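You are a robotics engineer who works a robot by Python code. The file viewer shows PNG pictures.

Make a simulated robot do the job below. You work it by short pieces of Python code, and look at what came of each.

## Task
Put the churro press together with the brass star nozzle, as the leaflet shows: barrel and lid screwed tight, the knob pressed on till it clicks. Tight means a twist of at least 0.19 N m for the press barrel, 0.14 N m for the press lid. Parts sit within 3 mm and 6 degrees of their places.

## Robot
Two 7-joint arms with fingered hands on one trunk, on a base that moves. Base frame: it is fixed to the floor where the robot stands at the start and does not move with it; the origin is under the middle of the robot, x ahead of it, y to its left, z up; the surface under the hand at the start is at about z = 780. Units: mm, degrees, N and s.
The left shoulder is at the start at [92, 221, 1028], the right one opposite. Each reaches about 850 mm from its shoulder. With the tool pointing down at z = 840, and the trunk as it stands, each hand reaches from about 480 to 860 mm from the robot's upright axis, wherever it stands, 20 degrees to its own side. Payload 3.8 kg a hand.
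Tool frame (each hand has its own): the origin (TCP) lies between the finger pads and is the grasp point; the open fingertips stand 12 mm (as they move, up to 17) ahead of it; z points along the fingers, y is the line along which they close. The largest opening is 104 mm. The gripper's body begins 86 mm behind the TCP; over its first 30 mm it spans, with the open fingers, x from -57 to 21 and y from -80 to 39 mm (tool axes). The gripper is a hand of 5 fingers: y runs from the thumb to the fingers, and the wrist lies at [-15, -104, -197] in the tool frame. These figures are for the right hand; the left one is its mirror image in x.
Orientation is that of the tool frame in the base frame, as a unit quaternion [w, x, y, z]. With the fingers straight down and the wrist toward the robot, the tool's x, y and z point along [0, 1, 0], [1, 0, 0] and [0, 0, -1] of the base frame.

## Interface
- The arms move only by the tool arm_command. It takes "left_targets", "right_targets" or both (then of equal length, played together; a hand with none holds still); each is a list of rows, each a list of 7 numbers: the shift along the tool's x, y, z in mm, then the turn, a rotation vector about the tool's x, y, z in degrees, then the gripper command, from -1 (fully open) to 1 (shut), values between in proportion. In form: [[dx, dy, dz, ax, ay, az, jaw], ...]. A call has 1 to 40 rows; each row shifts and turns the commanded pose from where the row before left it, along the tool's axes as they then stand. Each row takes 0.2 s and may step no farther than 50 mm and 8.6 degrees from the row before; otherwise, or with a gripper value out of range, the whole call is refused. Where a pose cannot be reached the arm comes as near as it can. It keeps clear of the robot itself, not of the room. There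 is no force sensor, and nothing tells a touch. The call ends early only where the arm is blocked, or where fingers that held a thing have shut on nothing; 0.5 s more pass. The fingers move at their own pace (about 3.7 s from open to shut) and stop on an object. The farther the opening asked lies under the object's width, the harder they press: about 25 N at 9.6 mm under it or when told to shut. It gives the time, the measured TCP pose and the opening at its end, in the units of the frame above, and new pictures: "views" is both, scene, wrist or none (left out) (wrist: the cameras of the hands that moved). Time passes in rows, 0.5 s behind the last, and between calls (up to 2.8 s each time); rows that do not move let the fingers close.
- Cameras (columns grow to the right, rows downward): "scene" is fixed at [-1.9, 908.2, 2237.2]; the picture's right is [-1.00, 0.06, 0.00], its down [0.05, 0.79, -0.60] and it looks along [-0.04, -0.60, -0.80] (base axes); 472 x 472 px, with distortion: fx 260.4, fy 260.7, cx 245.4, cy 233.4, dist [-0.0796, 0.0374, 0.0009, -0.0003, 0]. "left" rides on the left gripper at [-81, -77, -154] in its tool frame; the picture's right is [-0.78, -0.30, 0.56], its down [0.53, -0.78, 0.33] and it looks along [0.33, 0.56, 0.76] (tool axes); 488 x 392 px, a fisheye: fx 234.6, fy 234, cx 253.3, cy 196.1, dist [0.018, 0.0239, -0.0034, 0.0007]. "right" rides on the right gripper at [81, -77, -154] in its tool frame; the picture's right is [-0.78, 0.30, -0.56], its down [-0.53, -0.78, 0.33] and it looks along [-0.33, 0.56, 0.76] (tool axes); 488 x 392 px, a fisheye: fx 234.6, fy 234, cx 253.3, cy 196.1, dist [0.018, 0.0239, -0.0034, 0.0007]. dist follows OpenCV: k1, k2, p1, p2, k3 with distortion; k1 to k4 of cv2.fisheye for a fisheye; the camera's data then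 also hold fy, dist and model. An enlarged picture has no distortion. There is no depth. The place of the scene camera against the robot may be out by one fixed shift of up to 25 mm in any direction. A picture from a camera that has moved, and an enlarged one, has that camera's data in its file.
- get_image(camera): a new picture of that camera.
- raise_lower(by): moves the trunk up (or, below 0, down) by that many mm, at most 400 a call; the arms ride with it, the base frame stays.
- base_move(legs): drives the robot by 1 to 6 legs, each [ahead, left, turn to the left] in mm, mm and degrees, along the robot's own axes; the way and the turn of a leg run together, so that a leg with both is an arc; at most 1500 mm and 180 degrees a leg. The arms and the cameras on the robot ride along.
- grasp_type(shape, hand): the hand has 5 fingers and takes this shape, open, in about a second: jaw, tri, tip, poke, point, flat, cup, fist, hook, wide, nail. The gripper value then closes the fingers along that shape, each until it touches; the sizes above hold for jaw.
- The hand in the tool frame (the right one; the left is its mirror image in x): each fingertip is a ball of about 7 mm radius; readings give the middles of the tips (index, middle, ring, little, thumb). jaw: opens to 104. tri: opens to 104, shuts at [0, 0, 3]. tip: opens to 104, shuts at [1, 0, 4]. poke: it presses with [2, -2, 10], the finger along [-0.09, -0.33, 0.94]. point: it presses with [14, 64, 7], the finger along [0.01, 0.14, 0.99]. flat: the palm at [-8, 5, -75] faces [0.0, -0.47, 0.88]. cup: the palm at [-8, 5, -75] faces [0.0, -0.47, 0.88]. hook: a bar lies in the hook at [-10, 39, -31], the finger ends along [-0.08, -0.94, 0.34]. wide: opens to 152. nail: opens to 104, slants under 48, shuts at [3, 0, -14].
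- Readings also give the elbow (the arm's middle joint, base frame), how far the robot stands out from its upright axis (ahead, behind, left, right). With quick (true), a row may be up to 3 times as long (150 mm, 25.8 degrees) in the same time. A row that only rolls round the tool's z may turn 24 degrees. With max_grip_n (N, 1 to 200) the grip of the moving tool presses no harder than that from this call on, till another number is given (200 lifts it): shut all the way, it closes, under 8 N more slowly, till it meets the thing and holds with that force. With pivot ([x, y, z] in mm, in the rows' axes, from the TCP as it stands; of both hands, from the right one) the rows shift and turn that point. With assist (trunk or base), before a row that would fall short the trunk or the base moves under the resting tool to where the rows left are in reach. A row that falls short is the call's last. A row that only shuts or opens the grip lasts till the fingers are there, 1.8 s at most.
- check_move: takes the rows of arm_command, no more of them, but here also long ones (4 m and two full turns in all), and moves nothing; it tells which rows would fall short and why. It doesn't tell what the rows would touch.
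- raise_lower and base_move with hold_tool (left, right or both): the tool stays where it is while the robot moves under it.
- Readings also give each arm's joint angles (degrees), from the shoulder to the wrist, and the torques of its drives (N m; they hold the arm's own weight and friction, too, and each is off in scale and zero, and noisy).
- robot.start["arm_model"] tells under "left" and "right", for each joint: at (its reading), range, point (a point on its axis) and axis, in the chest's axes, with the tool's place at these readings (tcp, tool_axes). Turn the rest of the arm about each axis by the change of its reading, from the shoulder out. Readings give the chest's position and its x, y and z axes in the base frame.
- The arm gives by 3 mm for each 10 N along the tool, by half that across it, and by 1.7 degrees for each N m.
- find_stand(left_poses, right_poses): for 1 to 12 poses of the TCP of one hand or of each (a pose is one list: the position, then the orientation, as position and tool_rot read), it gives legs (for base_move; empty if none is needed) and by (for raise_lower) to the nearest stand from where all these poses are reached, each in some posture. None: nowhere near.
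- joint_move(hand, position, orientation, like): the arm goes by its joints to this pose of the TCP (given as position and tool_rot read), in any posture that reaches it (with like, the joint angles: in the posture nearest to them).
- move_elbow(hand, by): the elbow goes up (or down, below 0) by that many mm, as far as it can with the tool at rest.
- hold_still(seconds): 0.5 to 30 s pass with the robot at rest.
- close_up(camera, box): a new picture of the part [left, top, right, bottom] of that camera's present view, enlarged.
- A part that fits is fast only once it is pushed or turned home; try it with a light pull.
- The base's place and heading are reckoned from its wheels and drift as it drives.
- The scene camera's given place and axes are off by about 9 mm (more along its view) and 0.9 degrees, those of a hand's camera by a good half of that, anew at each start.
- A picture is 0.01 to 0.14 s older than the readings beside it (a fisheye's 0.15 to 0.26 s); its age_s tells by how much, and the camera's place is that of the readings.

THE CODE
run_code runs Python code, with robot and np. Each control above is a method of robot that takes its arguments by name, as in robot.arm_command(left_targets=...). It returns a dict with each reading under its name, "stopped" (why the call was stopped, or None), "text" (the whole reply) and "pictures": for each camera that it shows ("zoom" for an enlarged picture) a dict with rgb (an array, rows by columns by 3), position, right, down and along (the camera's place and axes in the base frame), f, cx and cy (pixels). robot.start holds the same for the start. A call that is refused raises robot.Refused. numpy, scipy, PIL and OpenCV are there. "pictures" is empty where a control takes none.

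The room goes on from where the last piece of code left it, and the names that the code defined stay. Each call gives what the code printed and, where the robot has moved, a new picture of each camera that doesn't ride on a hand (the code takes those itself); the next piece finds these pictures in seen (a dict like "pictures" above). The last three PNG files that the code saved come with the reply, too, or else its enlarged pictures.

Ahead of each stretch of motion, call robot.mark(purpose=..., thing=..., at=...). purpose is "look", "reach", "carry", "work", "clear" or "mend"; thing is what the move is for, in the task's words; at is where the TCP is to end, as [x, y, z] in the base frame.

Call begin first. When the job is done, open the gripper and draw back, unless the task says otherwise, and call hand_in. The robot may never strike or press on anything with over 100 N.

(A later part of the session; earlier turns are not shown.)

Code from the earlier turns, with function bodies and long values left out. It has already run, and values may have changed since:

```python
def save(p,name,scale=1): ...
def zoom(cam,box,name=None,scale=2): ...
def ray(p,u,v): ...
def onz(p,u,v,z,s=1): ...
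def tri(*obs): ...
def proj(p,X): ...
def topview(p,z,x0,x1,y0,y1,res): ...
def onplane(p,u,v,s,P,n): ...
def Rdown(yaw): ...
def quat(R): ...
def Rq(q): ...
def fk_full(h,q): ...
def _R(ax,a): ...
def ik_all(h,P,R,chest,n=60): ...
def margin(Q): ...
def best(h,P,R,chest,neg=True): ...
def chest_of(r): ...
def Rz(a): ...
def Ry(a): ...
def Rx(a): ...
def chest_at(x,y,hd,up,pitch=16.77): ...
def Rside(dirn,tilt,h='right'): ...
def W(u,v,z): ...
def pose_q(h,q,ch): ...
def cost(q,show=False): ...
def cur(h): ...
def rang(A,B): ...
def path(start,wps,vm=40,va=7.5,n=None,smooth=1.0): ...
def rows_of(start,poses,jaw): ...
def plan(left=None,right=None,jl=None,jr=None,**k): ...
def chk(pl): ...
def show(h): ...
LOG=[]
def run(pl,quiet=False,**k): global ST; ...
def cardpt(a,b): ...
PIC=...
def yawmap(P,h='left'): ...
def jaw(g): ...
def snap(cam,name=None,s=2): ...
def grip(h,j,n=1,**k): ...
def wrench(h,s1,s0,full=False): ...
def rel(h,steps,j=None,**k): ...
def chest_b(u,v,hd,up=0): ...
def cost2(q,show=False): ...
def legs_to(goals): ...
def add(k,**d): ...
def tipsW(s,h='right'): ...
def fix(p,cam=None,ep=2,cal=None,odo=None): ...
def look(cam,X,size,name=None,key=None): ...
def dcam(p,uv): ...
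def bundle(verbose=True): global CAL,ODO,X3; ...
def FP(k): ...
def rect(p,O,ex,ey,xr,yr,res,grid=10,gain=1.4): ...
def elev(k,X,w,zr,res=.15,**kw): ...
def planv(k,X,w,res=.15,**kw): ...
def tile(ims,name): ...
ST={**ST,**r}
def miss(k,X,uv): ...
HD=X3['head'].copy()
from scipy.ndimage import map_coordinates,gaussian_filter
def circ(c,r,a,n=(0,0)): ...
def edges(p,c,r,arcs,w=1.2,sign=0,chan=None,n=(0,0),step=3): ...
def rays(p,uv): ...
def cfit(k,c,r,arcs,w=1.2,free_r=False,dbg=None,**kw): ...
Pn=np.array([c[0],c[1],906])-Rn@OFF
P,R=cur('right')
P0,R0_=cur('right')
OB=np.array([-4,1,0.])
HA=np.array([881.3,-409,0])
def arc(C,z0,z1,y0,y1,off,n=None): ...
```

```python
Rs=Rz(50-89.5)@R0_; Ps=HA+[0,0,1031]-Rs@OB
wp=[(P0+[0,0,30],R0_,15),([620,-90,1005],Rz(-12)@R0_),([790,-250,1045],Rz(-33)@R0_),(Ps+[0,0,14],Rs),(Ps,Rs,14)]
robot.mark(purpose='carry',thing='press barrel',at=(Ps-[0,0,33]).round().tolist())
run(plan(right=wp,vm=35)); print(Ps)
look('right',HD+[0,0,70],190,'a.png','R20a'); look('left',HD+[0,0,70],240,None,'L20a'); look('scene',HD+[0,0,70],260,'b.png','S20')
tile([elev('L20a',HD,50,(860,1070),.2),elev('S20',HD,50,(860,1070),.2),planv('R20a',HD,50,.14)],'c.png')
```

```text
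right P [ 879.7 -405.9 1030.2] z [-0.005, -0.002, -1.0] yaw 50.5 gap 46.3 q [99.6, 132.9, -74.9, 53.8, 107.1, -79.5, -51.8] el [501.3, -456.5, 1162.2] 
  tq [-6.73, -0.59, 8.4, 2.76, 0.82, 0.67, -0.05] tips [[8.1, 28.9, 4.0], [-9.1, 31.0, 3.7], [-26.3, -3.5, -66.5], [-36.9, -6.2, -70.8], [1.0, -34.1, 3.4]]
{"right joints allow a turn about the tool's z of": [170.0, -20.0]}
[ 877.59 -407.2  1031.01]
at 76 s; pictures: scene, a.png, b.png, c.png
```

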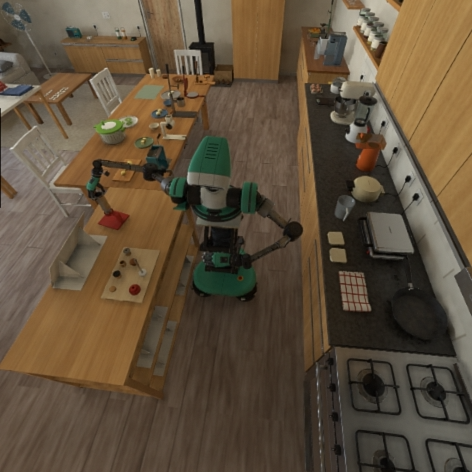

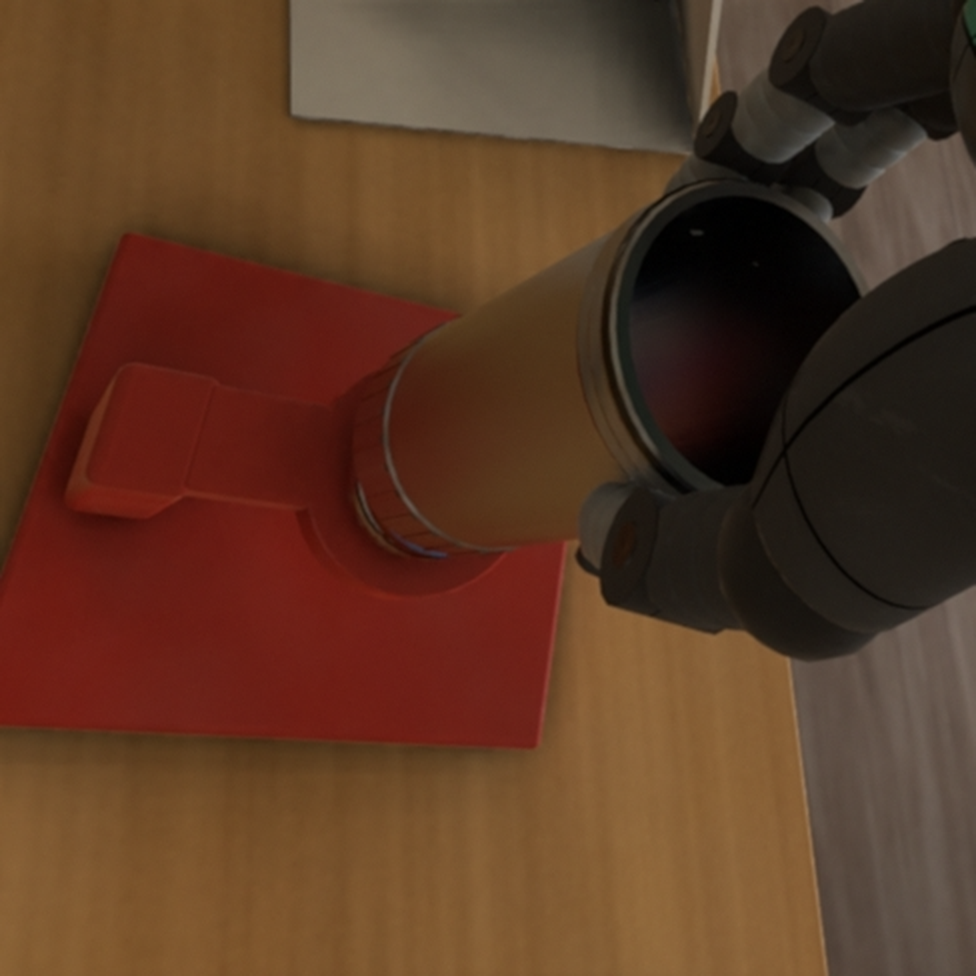

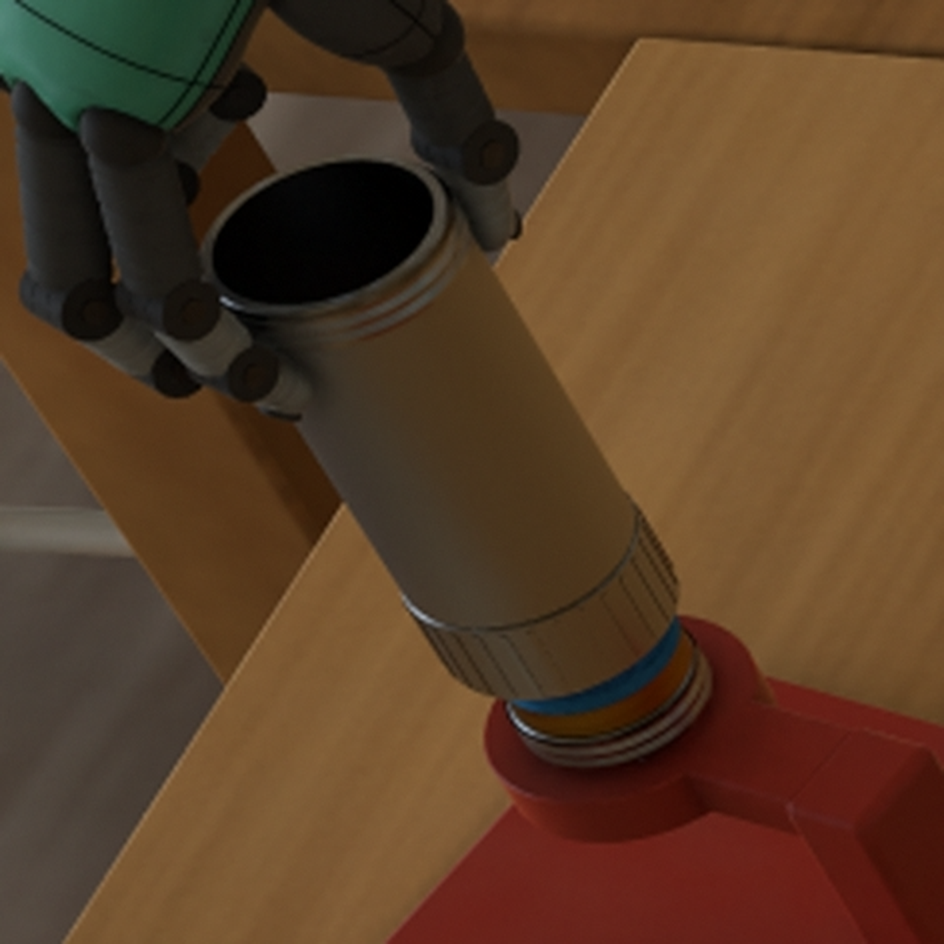

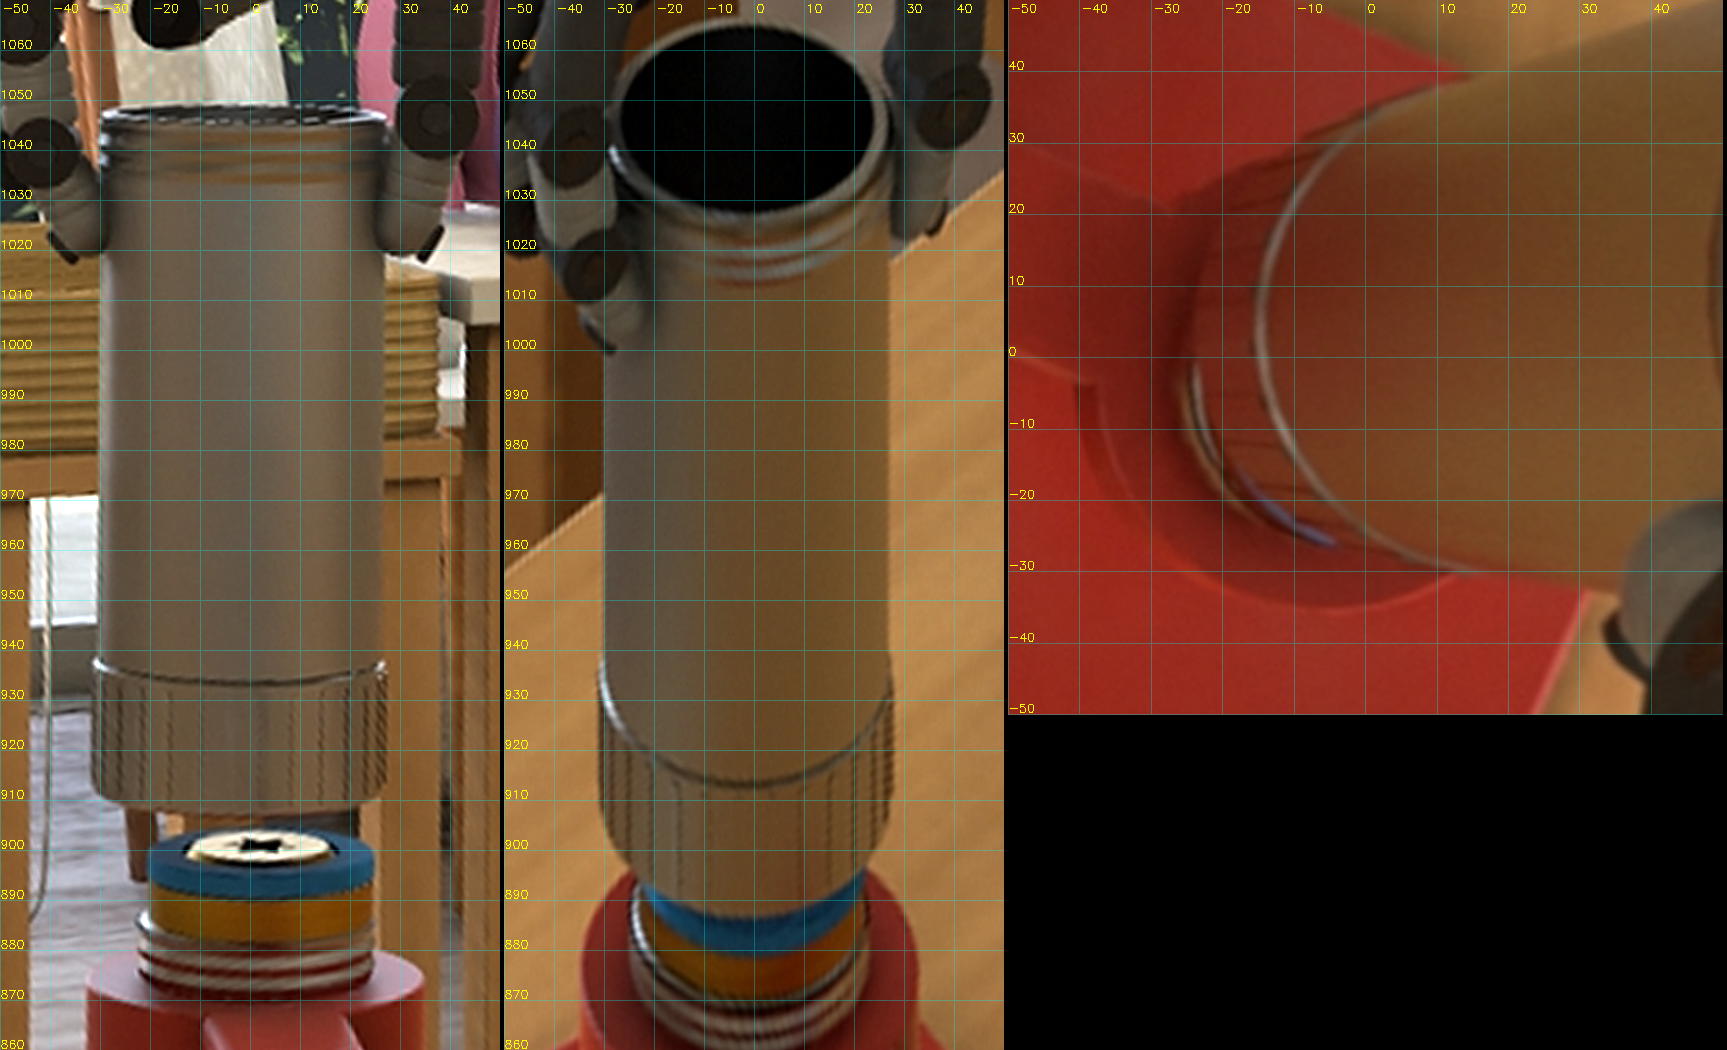

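```python
def axes(k,X):
    p=FP(k); d=np.array([*X[:2],0])-p['position']; d[2]=0; d/=np.linalg.norm(d); return np.cross(d,[0,0,1]),d
def sil(k,X,z0,z1,r,c0=0,w=2.0,pr=True):
    p=FP(k); ex,_=axes(k,X); out=[]
    for sg in (-1,1):
        t=c0+sg*r+np.arange(-w,w,.03); zs=np.arange(z0,z1,.3)
        P=np.array([*X[:2],0.])+t[None,:,None]*ex+zs[:,None,None]*np.array([0,0,1.]); uv=proj(p,P.reshape(-1,3))
        v=np.stack([map_coordinates(gaussian_filter(p['rgb'][...,c].astype(float),.6),[uv[:,1],uv[:,0]],order=3) for c in range(3)],-1).reshape(len(zs),len(t),3)
        g=np.sqrt(np.linalg.norm(np.gradient(v,axis=1),axis=2)).mean(0); out.append(t[g.argmax()])
    if pr: print(' ',k,z0,z1,'centre %.2f r %.2f'%(np.mean(out),(out[1]-out[0])/2))
    return np.mean(out)
a=[sil('L20a',HD,863,871,33.8,1),sil('L20a',HD,887,897,22.6,2),sil('L20a',HD,914,934,29.3,-2),sil('L20a',HD,942,965,28.3,-2),sil('L20a',HD,990,1014,28.3,-2)]
b=[sil('S20',HD,863,874,33.8,-1),sil('S20',HD,914,932,29.3,-1.5),sil('S20',HD,942,965,28.3,-1.5),sil('S20',HD,975,996,28.3,-1.5)]
print(axes('L20a',HD),axes('S20',HD),axes('R20a',HD))
cfit('R20a',HD+[1,-1,-12],33.9,[(190,300)],w=2,free_r=False)
look('right',HD+[0,0,10],110,'a.png','R20b')
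tile([planv('R20b',HD+[0,0,-12],45,.12,gain=1.8),planv('R20b',HD+[0,0,50.5],45,.12,gain=1.8)],'c.png')
tile([planv('R20a',HD+[0,0,161],45,.12,gain=1.8)],'b.png')
```

```text
L20a 863 871 centre 0.83 r 33.56
  L20a 887 897 centre 2.06 r 22.50
  L20a 914 934 centre -2.30 r 29.59
  L20a 942 965 centre -2.08 r 28.57
  L20a 990 1014 centre -1.70 r 28.52
  S20 863 874 centre -0.94 r 33.45
  S20 914 932 centre -1.68 r 29.55
  S20 942 965 centre -1.64 r 28.48
  S20 975 996 centre -1.62 r 28.55
(array([-0.51, -0.86,  0.  ]), array([ 0.86, -0.51,  0.  ])) (array([-0.83, -0.55,  0.  ]), array([ 0.55, -0.83,  0.  ])) (array([ 0.07, -1.  ,  0.  ]), array([1.  , 0.07, 0.  ]))
  fit [ 879.66 -410.02  876.  ] r 33.90 med 0.08 n 37 27
at 76 s; pictures: a.png, c.png, b.png
```

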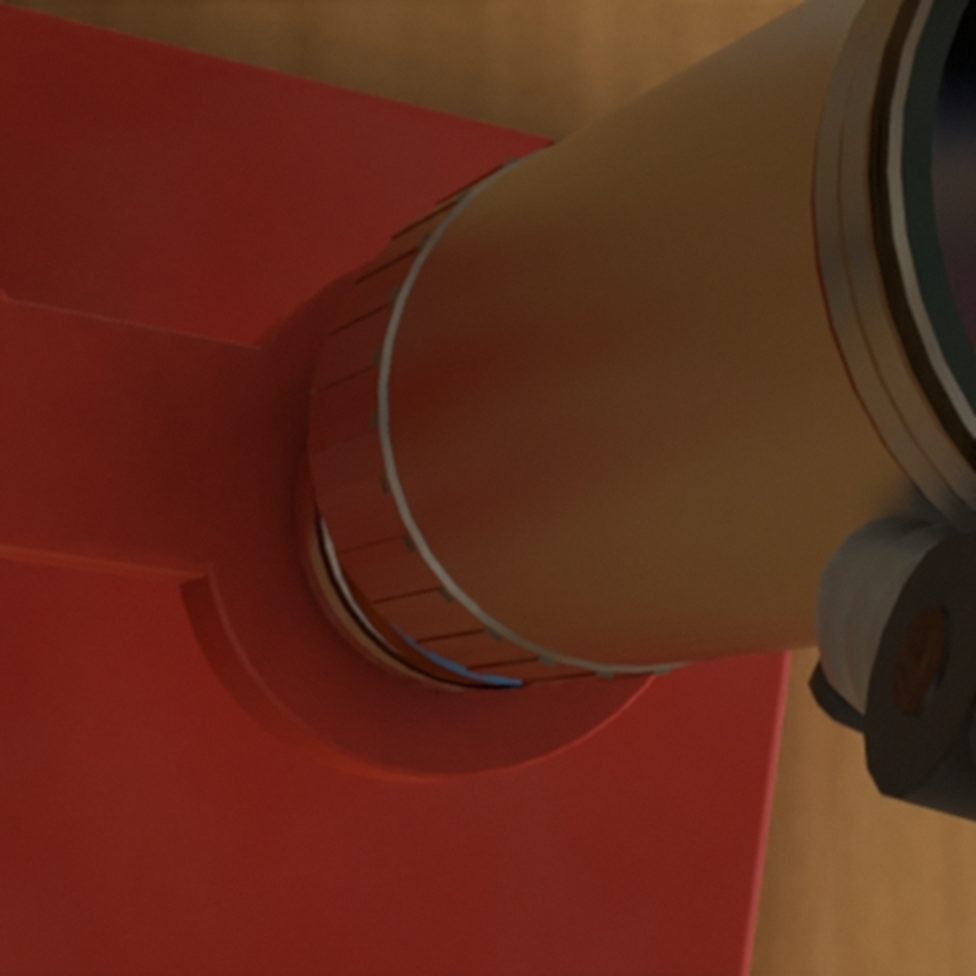

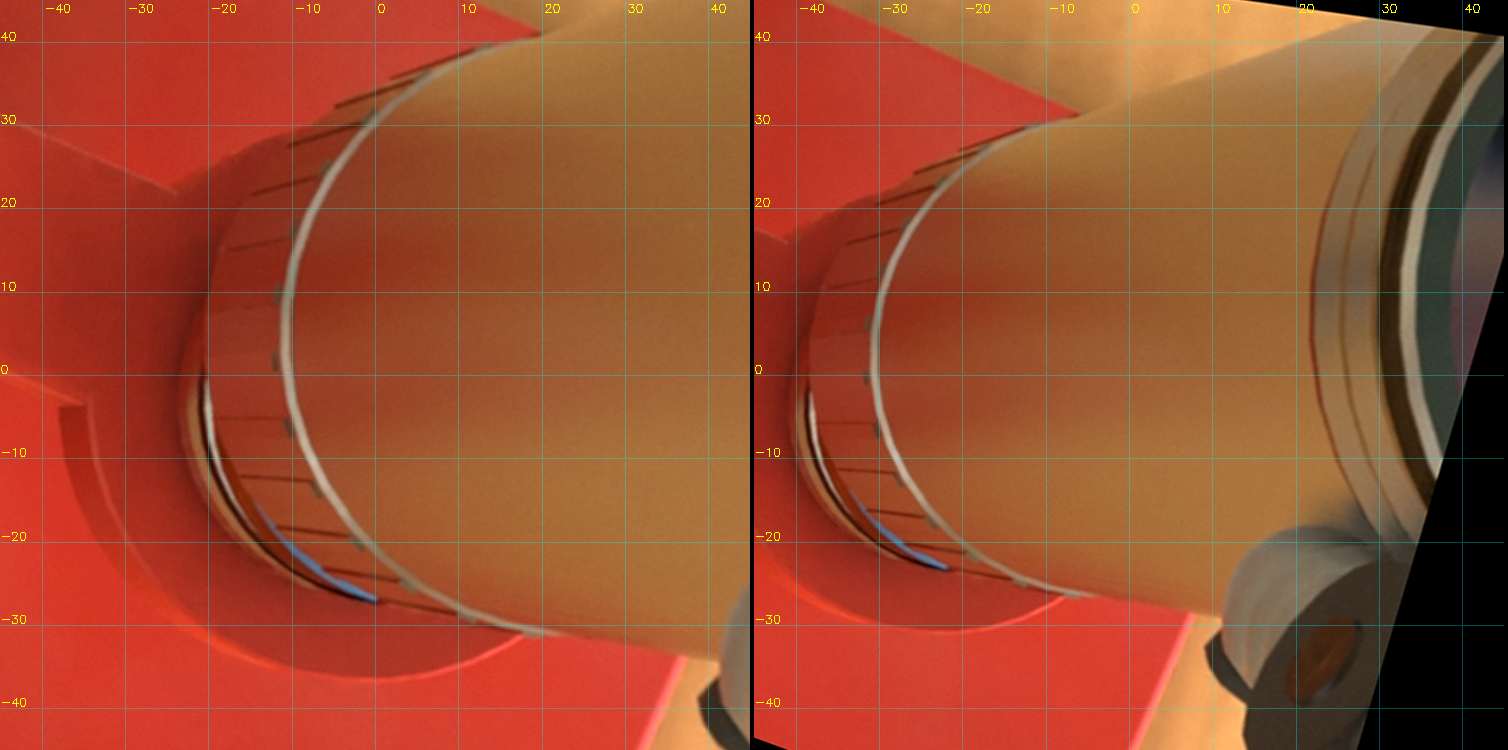

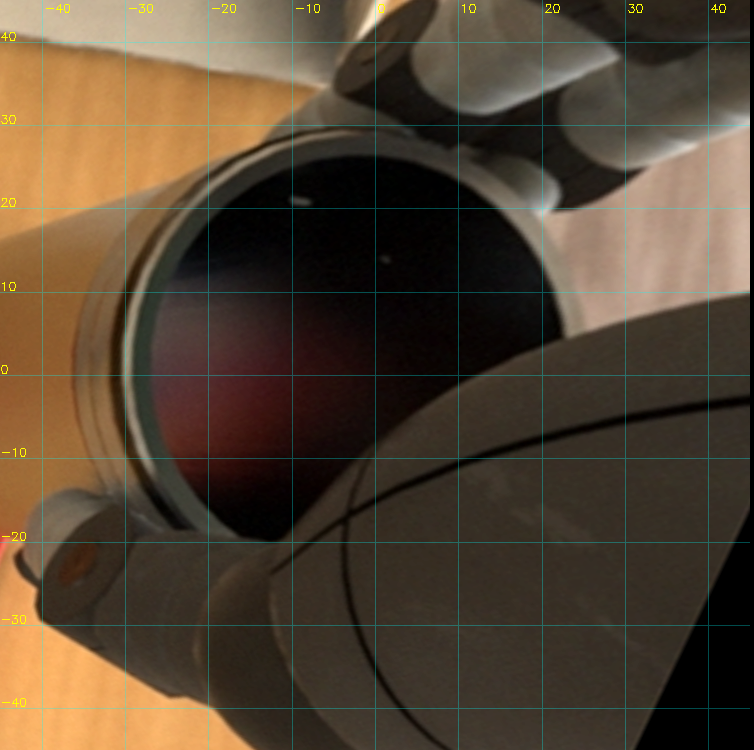

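```python
rel('right',[[1.2,-3.4,-4],[0.8,-2.3,-5]])
def three(n,zc,size,zr,res=.16):
    look('right',HD+[0,0,zc],size*.8,'a.png','R%d'%n); look('left',HD+[0,0,zc],size,None,'L%d'%n); look('scene',HD+[0,0,zc],size*1.1,None,'S%d'%n)
    tile([elev('L%d'%n,HD,50,zr,res),elev('S%d'%n,HD,50,zr,res)],'c.png')
three(21,25,150,(850,960),.13)
a=[sil('L21',HD,863,871,33.6,1),sil('L21',HD,887,896,22.6,2),sil('L21',HD,906,926,29.5,1,3)]
b=[sil('S21',HD,863,874,33.6,-1),sil('S21',HD,906,922,29.5,-1,3)]
```

```text
right P [ 882.3 -409.9 1022. ] z [-0.006, -0.004, -1.0] yaw 50.5 gap 46.3 q [100.4, 132.2, -75.7, 51.6, 107.0, -79.4, -53.5] el [506.7, -452.6, 1163.0] 
  tq [-6.53, -0.61, 7.84, 2.79, 0.84, 0.66, -0.05] tips [[8.1, 28.9, 4.0], [-9.1, 31.0, 3.7], [-26.3, -3.5, -66.5], [-36.9, -6.2, -70.8], [1.0, -34.1, 3.4]]
{"right joints allow a turn about the tool's z of": [170.0, -20.0]}
  L21 863 871 centre 0.91 r 33.55
  L21 887 896 centre 2.21 r 22.29
  L21 906 926 centre 2.14 r 29.38
  S21 863 874 centre -0.96 r 33.48
  S21 906 922 centre -1.36 r 29.35
at 77 s; pictures: scene, a.png, c.png
```

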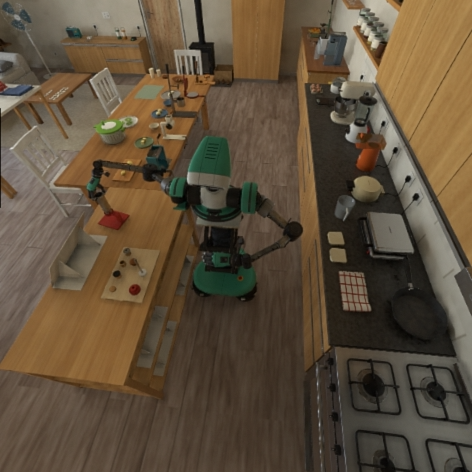

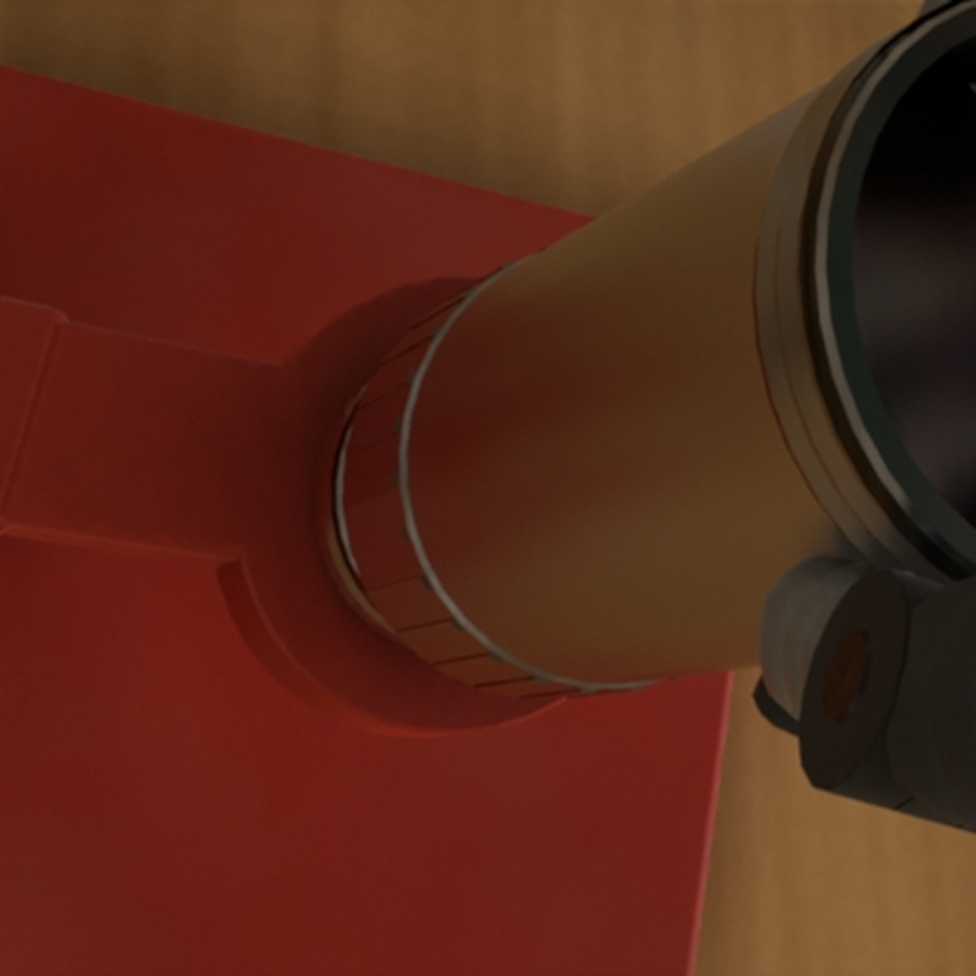

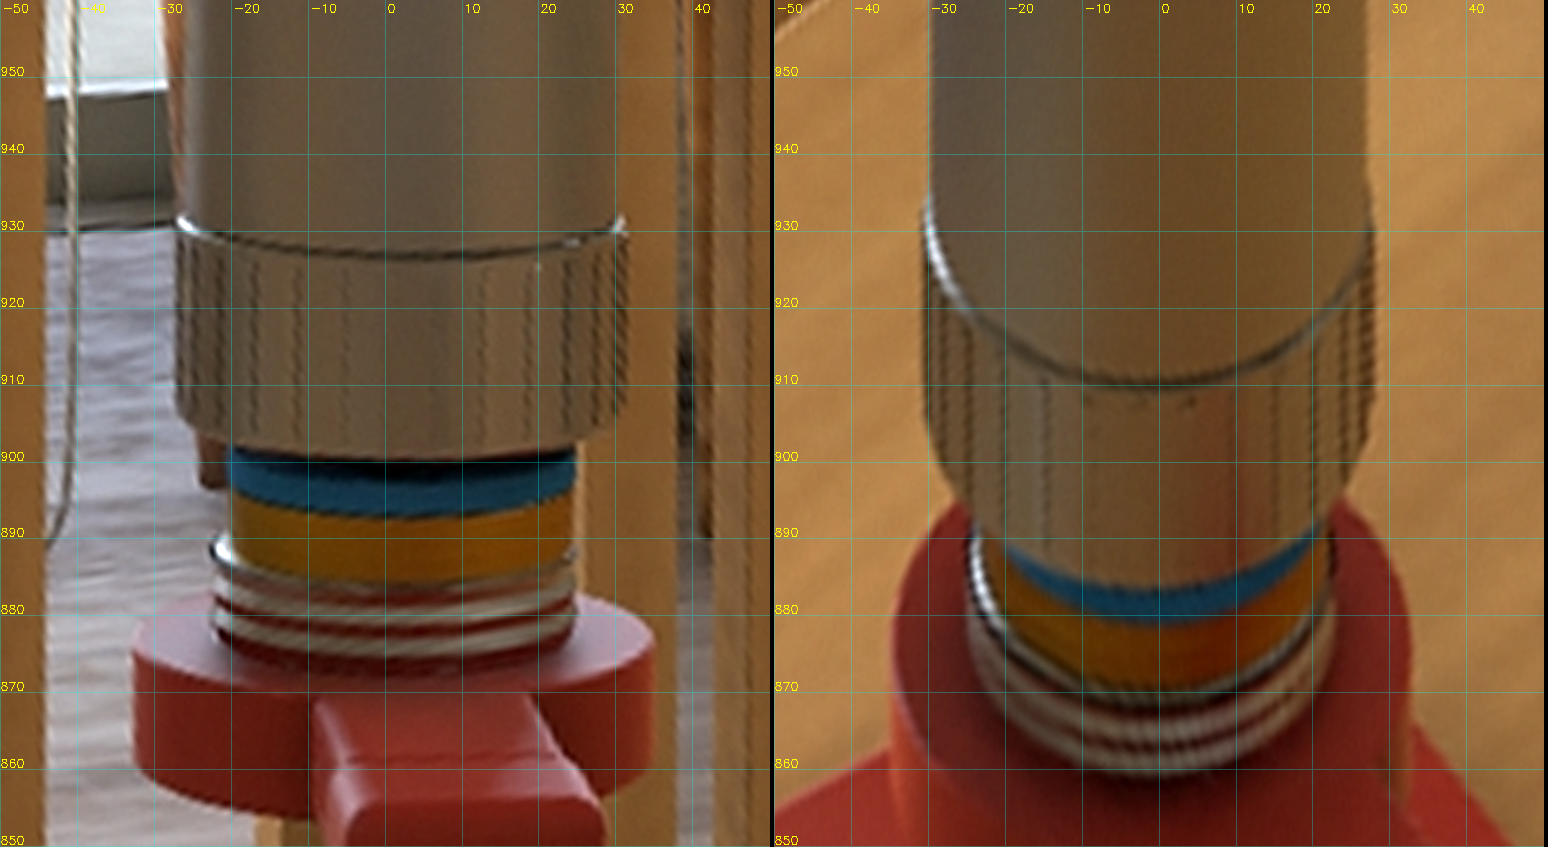

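```python
look('right',HD+[0,0,70],190,None,'R21a'); look('left',HD+[0,0,70],240,None,'L21a'); look('scene',HD+[0,0,70],260,None,'S21a')
a=[sil('L21a',HD,863,871,33.6,1),sil('L21a',HD,907,926,29.5,2),sil('L21a',HD,935,960,28.5,2),sil('L21a',HD,982,1006,28.5,2)]
b=[sil('S21a',HD,863,874,33.6,-1),sil('S21a',HD,906,922,29.5,-1.5),sil('S21a',HD,935,960,28.5,-1.5),sil('S21a',HD,968,990,28.5,-1)]
tile([planv('R21',HD+[0,0,-12],42,.14,gain=1.8),planv('R21',HD+[0,0,41.5],42,.14,gain=1.8),planv('R21a',HD+[0,0,152],42,.14,gain=1.8)],'c.png')
```

```text
L21a 863 871 centre 0.77 r 33.54
  L21a 907 926 centre 2.01 r 29.38
  L21a 935 960 centre 0.86 r 29.30
  L21a 982 1006 centre 2.34 r 28.41
  S21a 863 874 centre -0.97 r 33.47
  S21a 906 922 centre -1.35 r 29.37
  S21a 935 960 centre -1.29 r 28.39
  S21a 968 990 centre -1.30 r 28.42
at 77 s; pictures: c.png
```

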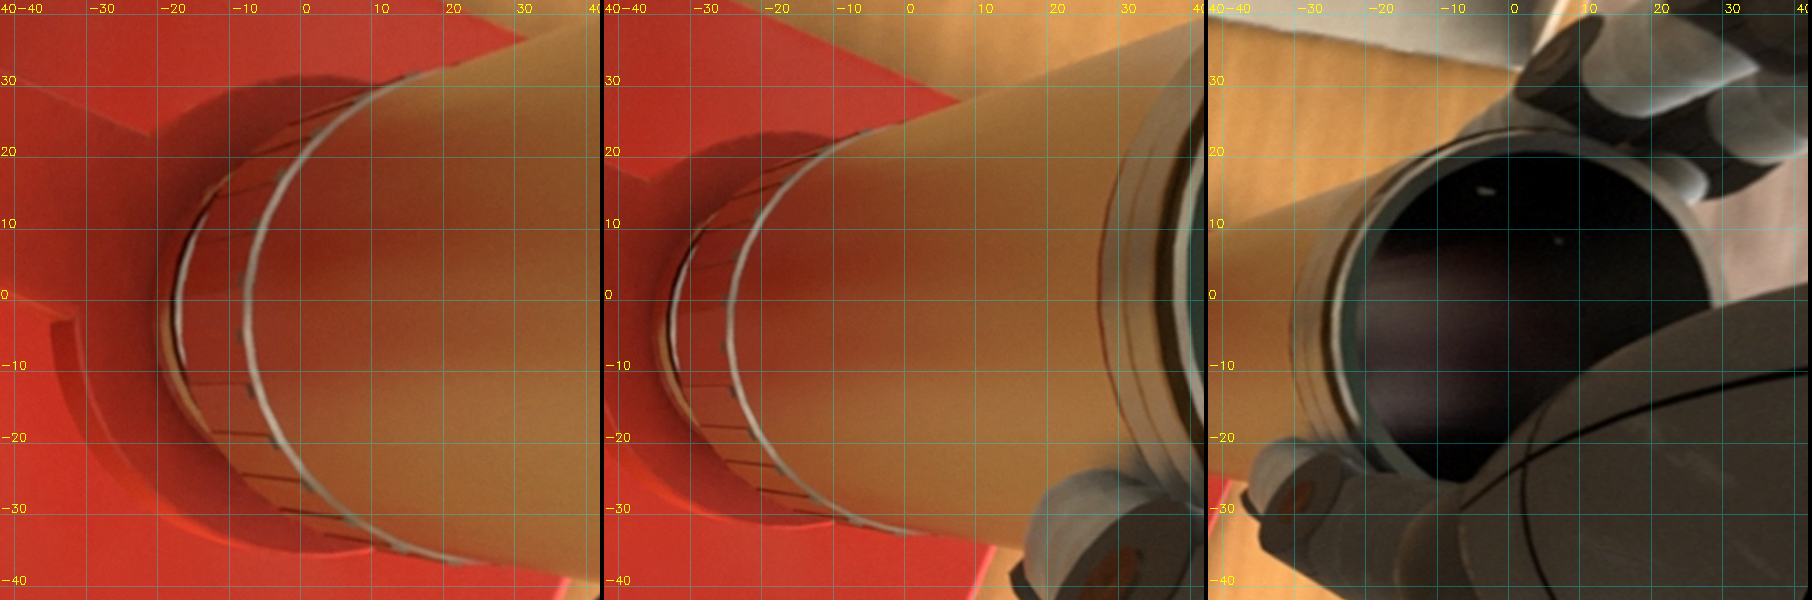

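```python
rel('right',[[-2.4,1.7,-1.5]])
AX=np.array([axes('L21',HD)[0][:2],axes('S21',HD)[0][:2]])
def off2(n,z0,z1,r,w=3):
    l0=sil('L%d'%n,HD,863,871,33.6,1,pr=False); s0=sil('S%d'%n,HD,863,874,33.6,-1,pr=False)
    d=[sil('L%d'%n,HD,z0,z1,r,l0,w)-l0,sil('S%d'%n,HD,z0,z1,r,s0,w)-s0]; o=np.linalg.solve(AX,d); print('offsets',np.array(d),'xy',o); return o
three(22,25,150,(850,960),.13); off2(22,906,922,29.5)
tile([planv('R22',HD+[0,0,-12],42,.14,gain=1.8),planv('R22',HD+[0,0,40],42,.14,gain=1.8)],'b.png')
```

```text
right P [ 879.1 -410.6 1019.3] z [-0.006, -0.004, -1.0] yaw 50.5 gap 46.3 q [100.9, 133.1, -76.3, 53.1, 106.8, -79.0, -53.0] el [503.6, -456.0, 1160.7] 
  tq [-6.9, -1.05, 8.35, 2.71, 0.88, 0.64, -0.07] tips [[8.1, 28.9, 4.0], [-9.1, 31.0, 3.7], [-26.3, -3.5, -66.5], [-36.9, -6.2, -70.8], [1.0, -34.1, 3.4]]
{"right joints allow a turn about the tool's z of": [170.0, -20.0]}
  L22 906 922 centre 2.93 r 29.38
  S22 906 922 centre 1.09 r 29.41
offsets [1.68 1.98] xy [-1.77 -0.91]
at 78 s; pictures: scene, a.png, c.png, b.png
```

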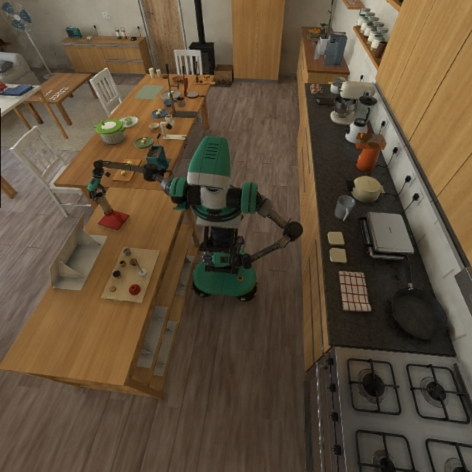

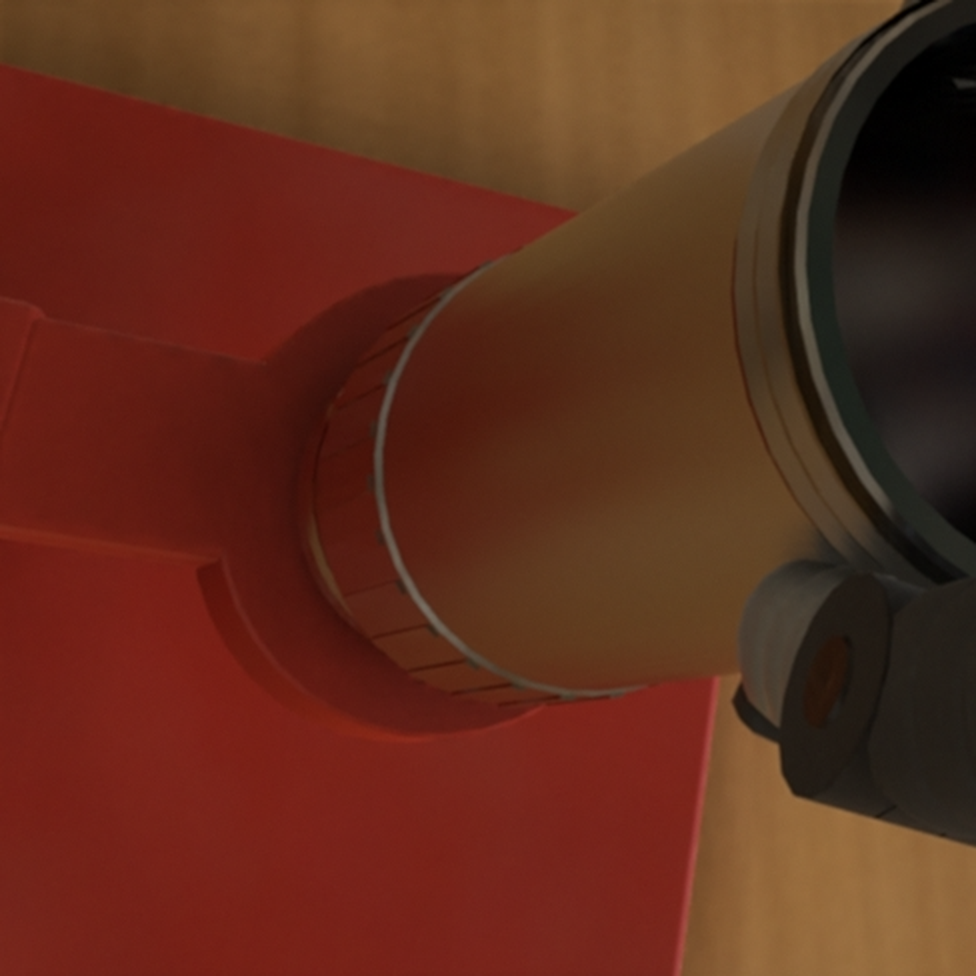

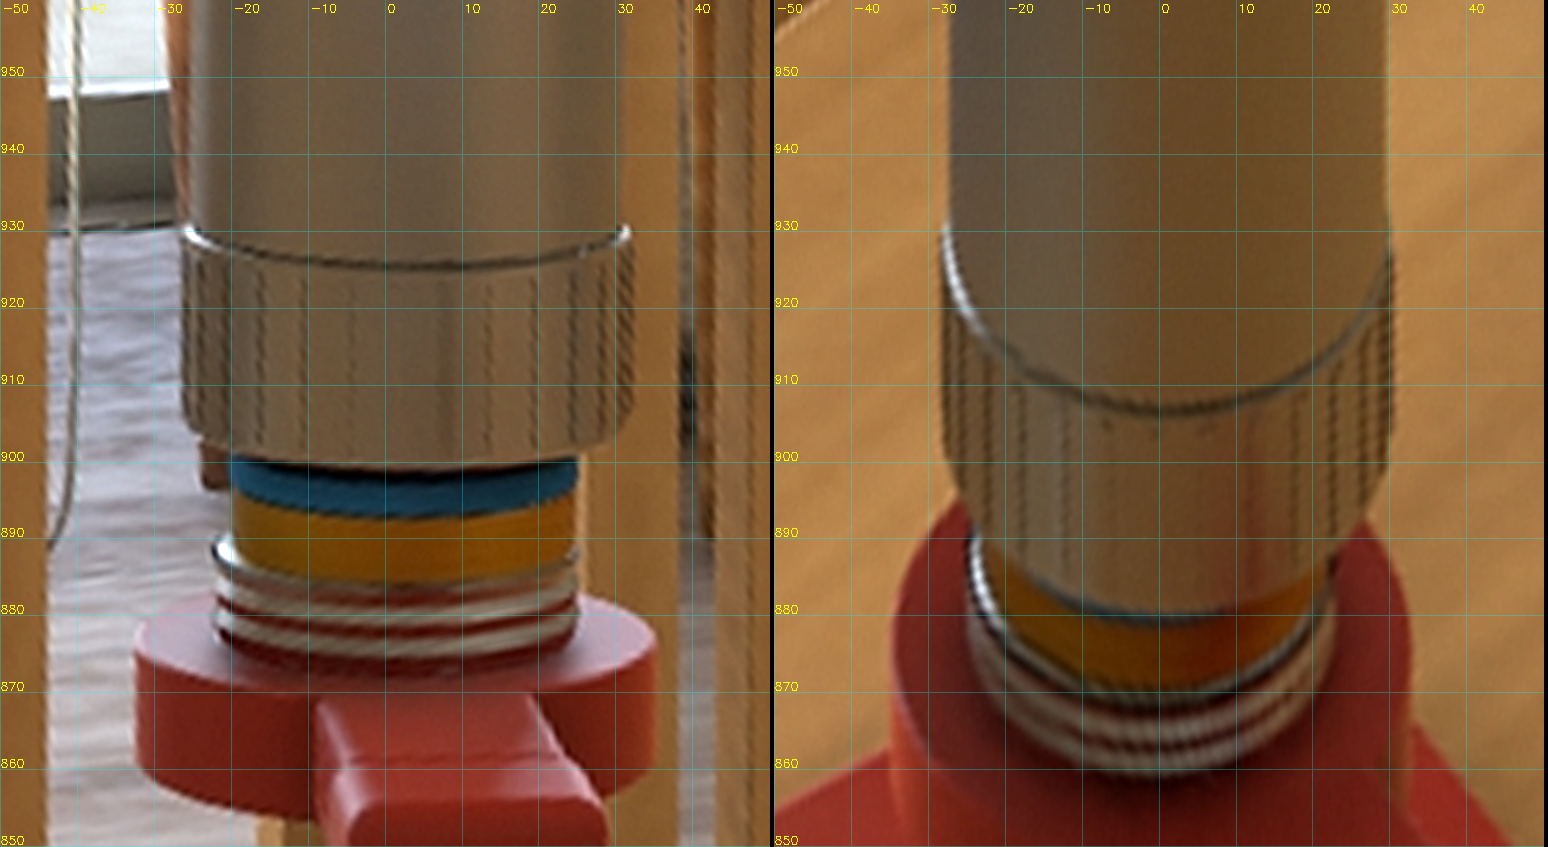

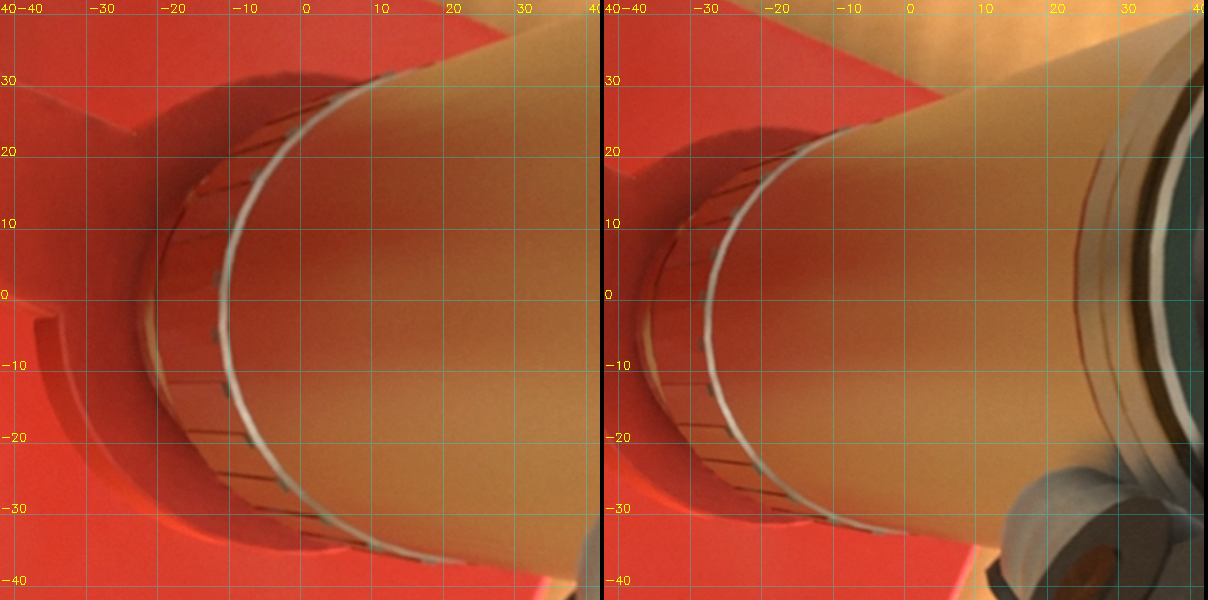

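```python
def settle(t=1.0):
    global ST
    r=robot.hold_still(seconds=t); ST={**ST,**r}; LOG.append(ST); show('right')
print([PIC[k][0]['age_s'] for k in ('R22','L22','S22')])
settle(1.0)
three(23,25,150,(850,960),.13); off2(23,906,922,29.5)
tile([planv('R23',HD+[0,0,-12],42,.14,gain=1.8),planv('R23',HD+[0,0,40],42,.14,gain=1.8)],'b.png')
```

```text
[0.191, 0.202, 0.093]
right P [ 879.2 -410.3 1019.4] z [-0.006, -0.004, -1.0] yaw 50.5 gap 46.3 q [100.9, 133.1, -76.2, 53.1, 106.9, -79.0, -53.0] el [503.6, -456.0, 1160.7] 
  tq [-6.9, -1.58, 8.31, 2.79, 0.92, 0.57, -0.11] tips [[8.1, 28.9, 4.0], [-9.1, 31.0, 3.7], [-26.3, -3.5, -66.5], [-36.9, -6.2, -70.8], [1.0, -34.1, 3.4]]
  L23 906 922 centre 3.56 r 29.46
  S23 906 922 centre 1.15 r 29.41
offsets [2.53 2.04] xy [-0.82 -2.46]
at 79 s; pictures: scene, a.png, c.png, b.png
```

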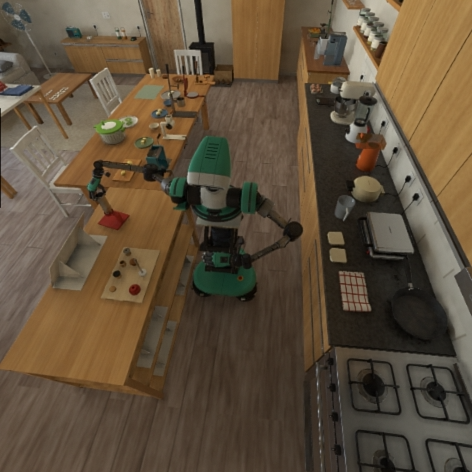

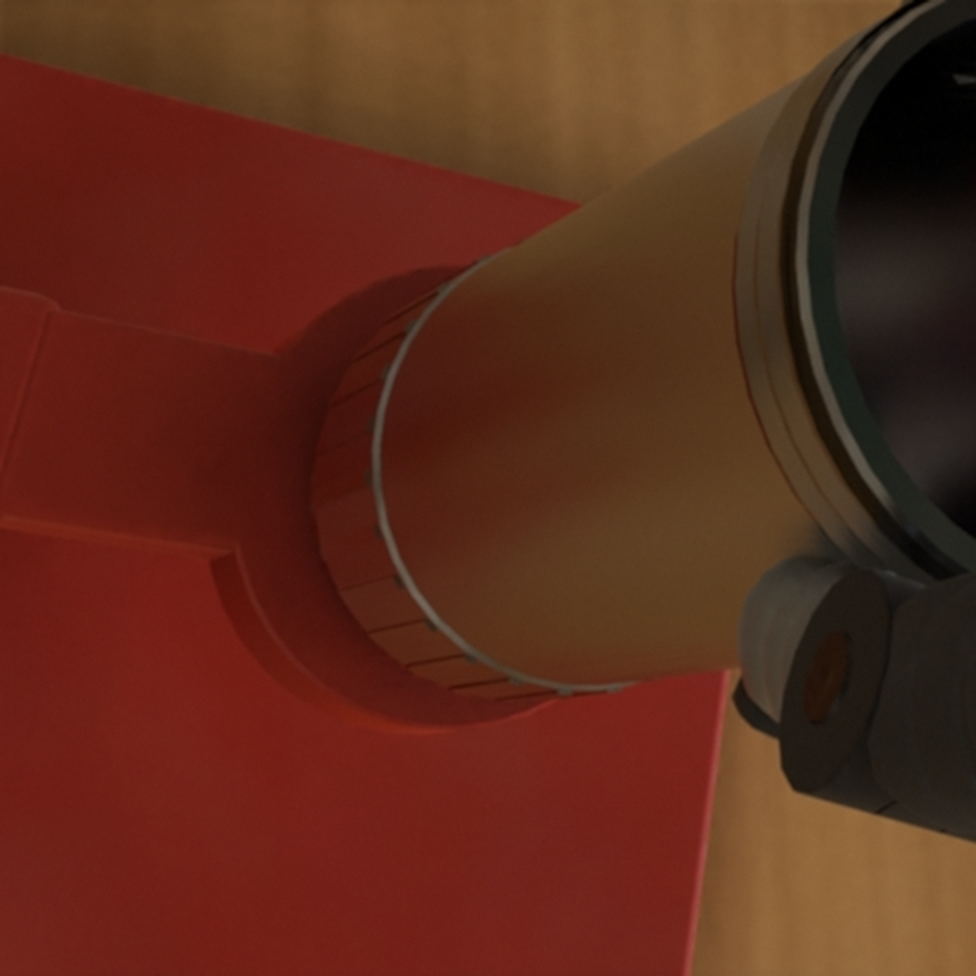

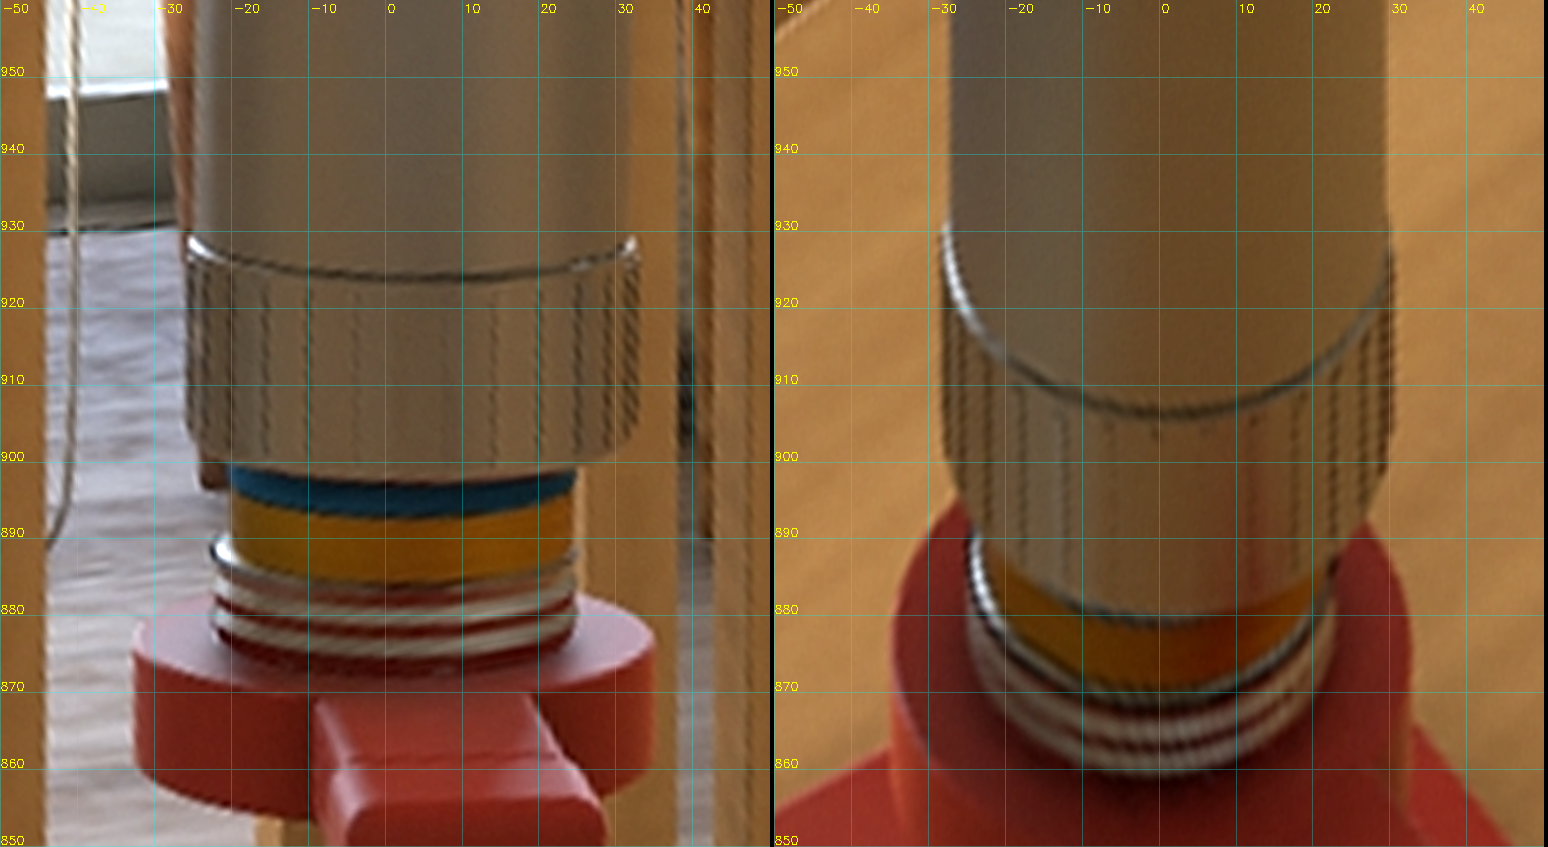

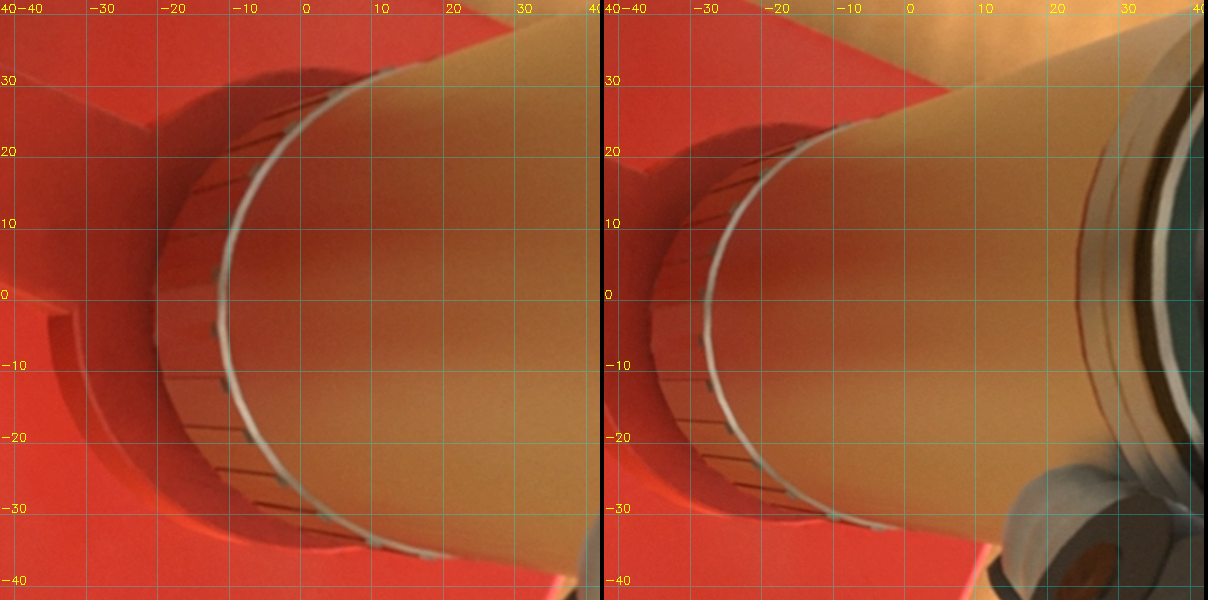

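```python
rel('right',[[0.4,1.7,0]],quiet=True); settle(.5)
three(24,25,150,(850,960),.13); off2(24,906,922,29.5);
```

```text
{"right joints allow a turn about the tool's z of": [170.0, -20.0]}
right P [ 880.2 -408.  1019. ] z [-0.003, -0.003, -1.0] yaw 50.5 gap 46.3 q [101.0, 133.1, -76.3, 53.4, 106.8, -78.9, -52.7] el [503.5, -454.9, 1156.1] 
  tq [-7.0, -1.81, 8.43, 2.51, 0.88, 0.56, -0.09] tips [[8.1, 28.9, 4.0], [-9.1, 31.0, 3.7], [-26.3, -3.5, -66.5], [-36.9, -6.2, -70.8], [1.0, -34.1, 3.4]]
  L24 906 922 centre 1.70 r 29.47
  S24 906 922 centre -0.23 r 29.45
offsets [0.69 0.79] xy [-0.69 -0.39]
at 80 s; pictures: scene, a.png, c.png
```

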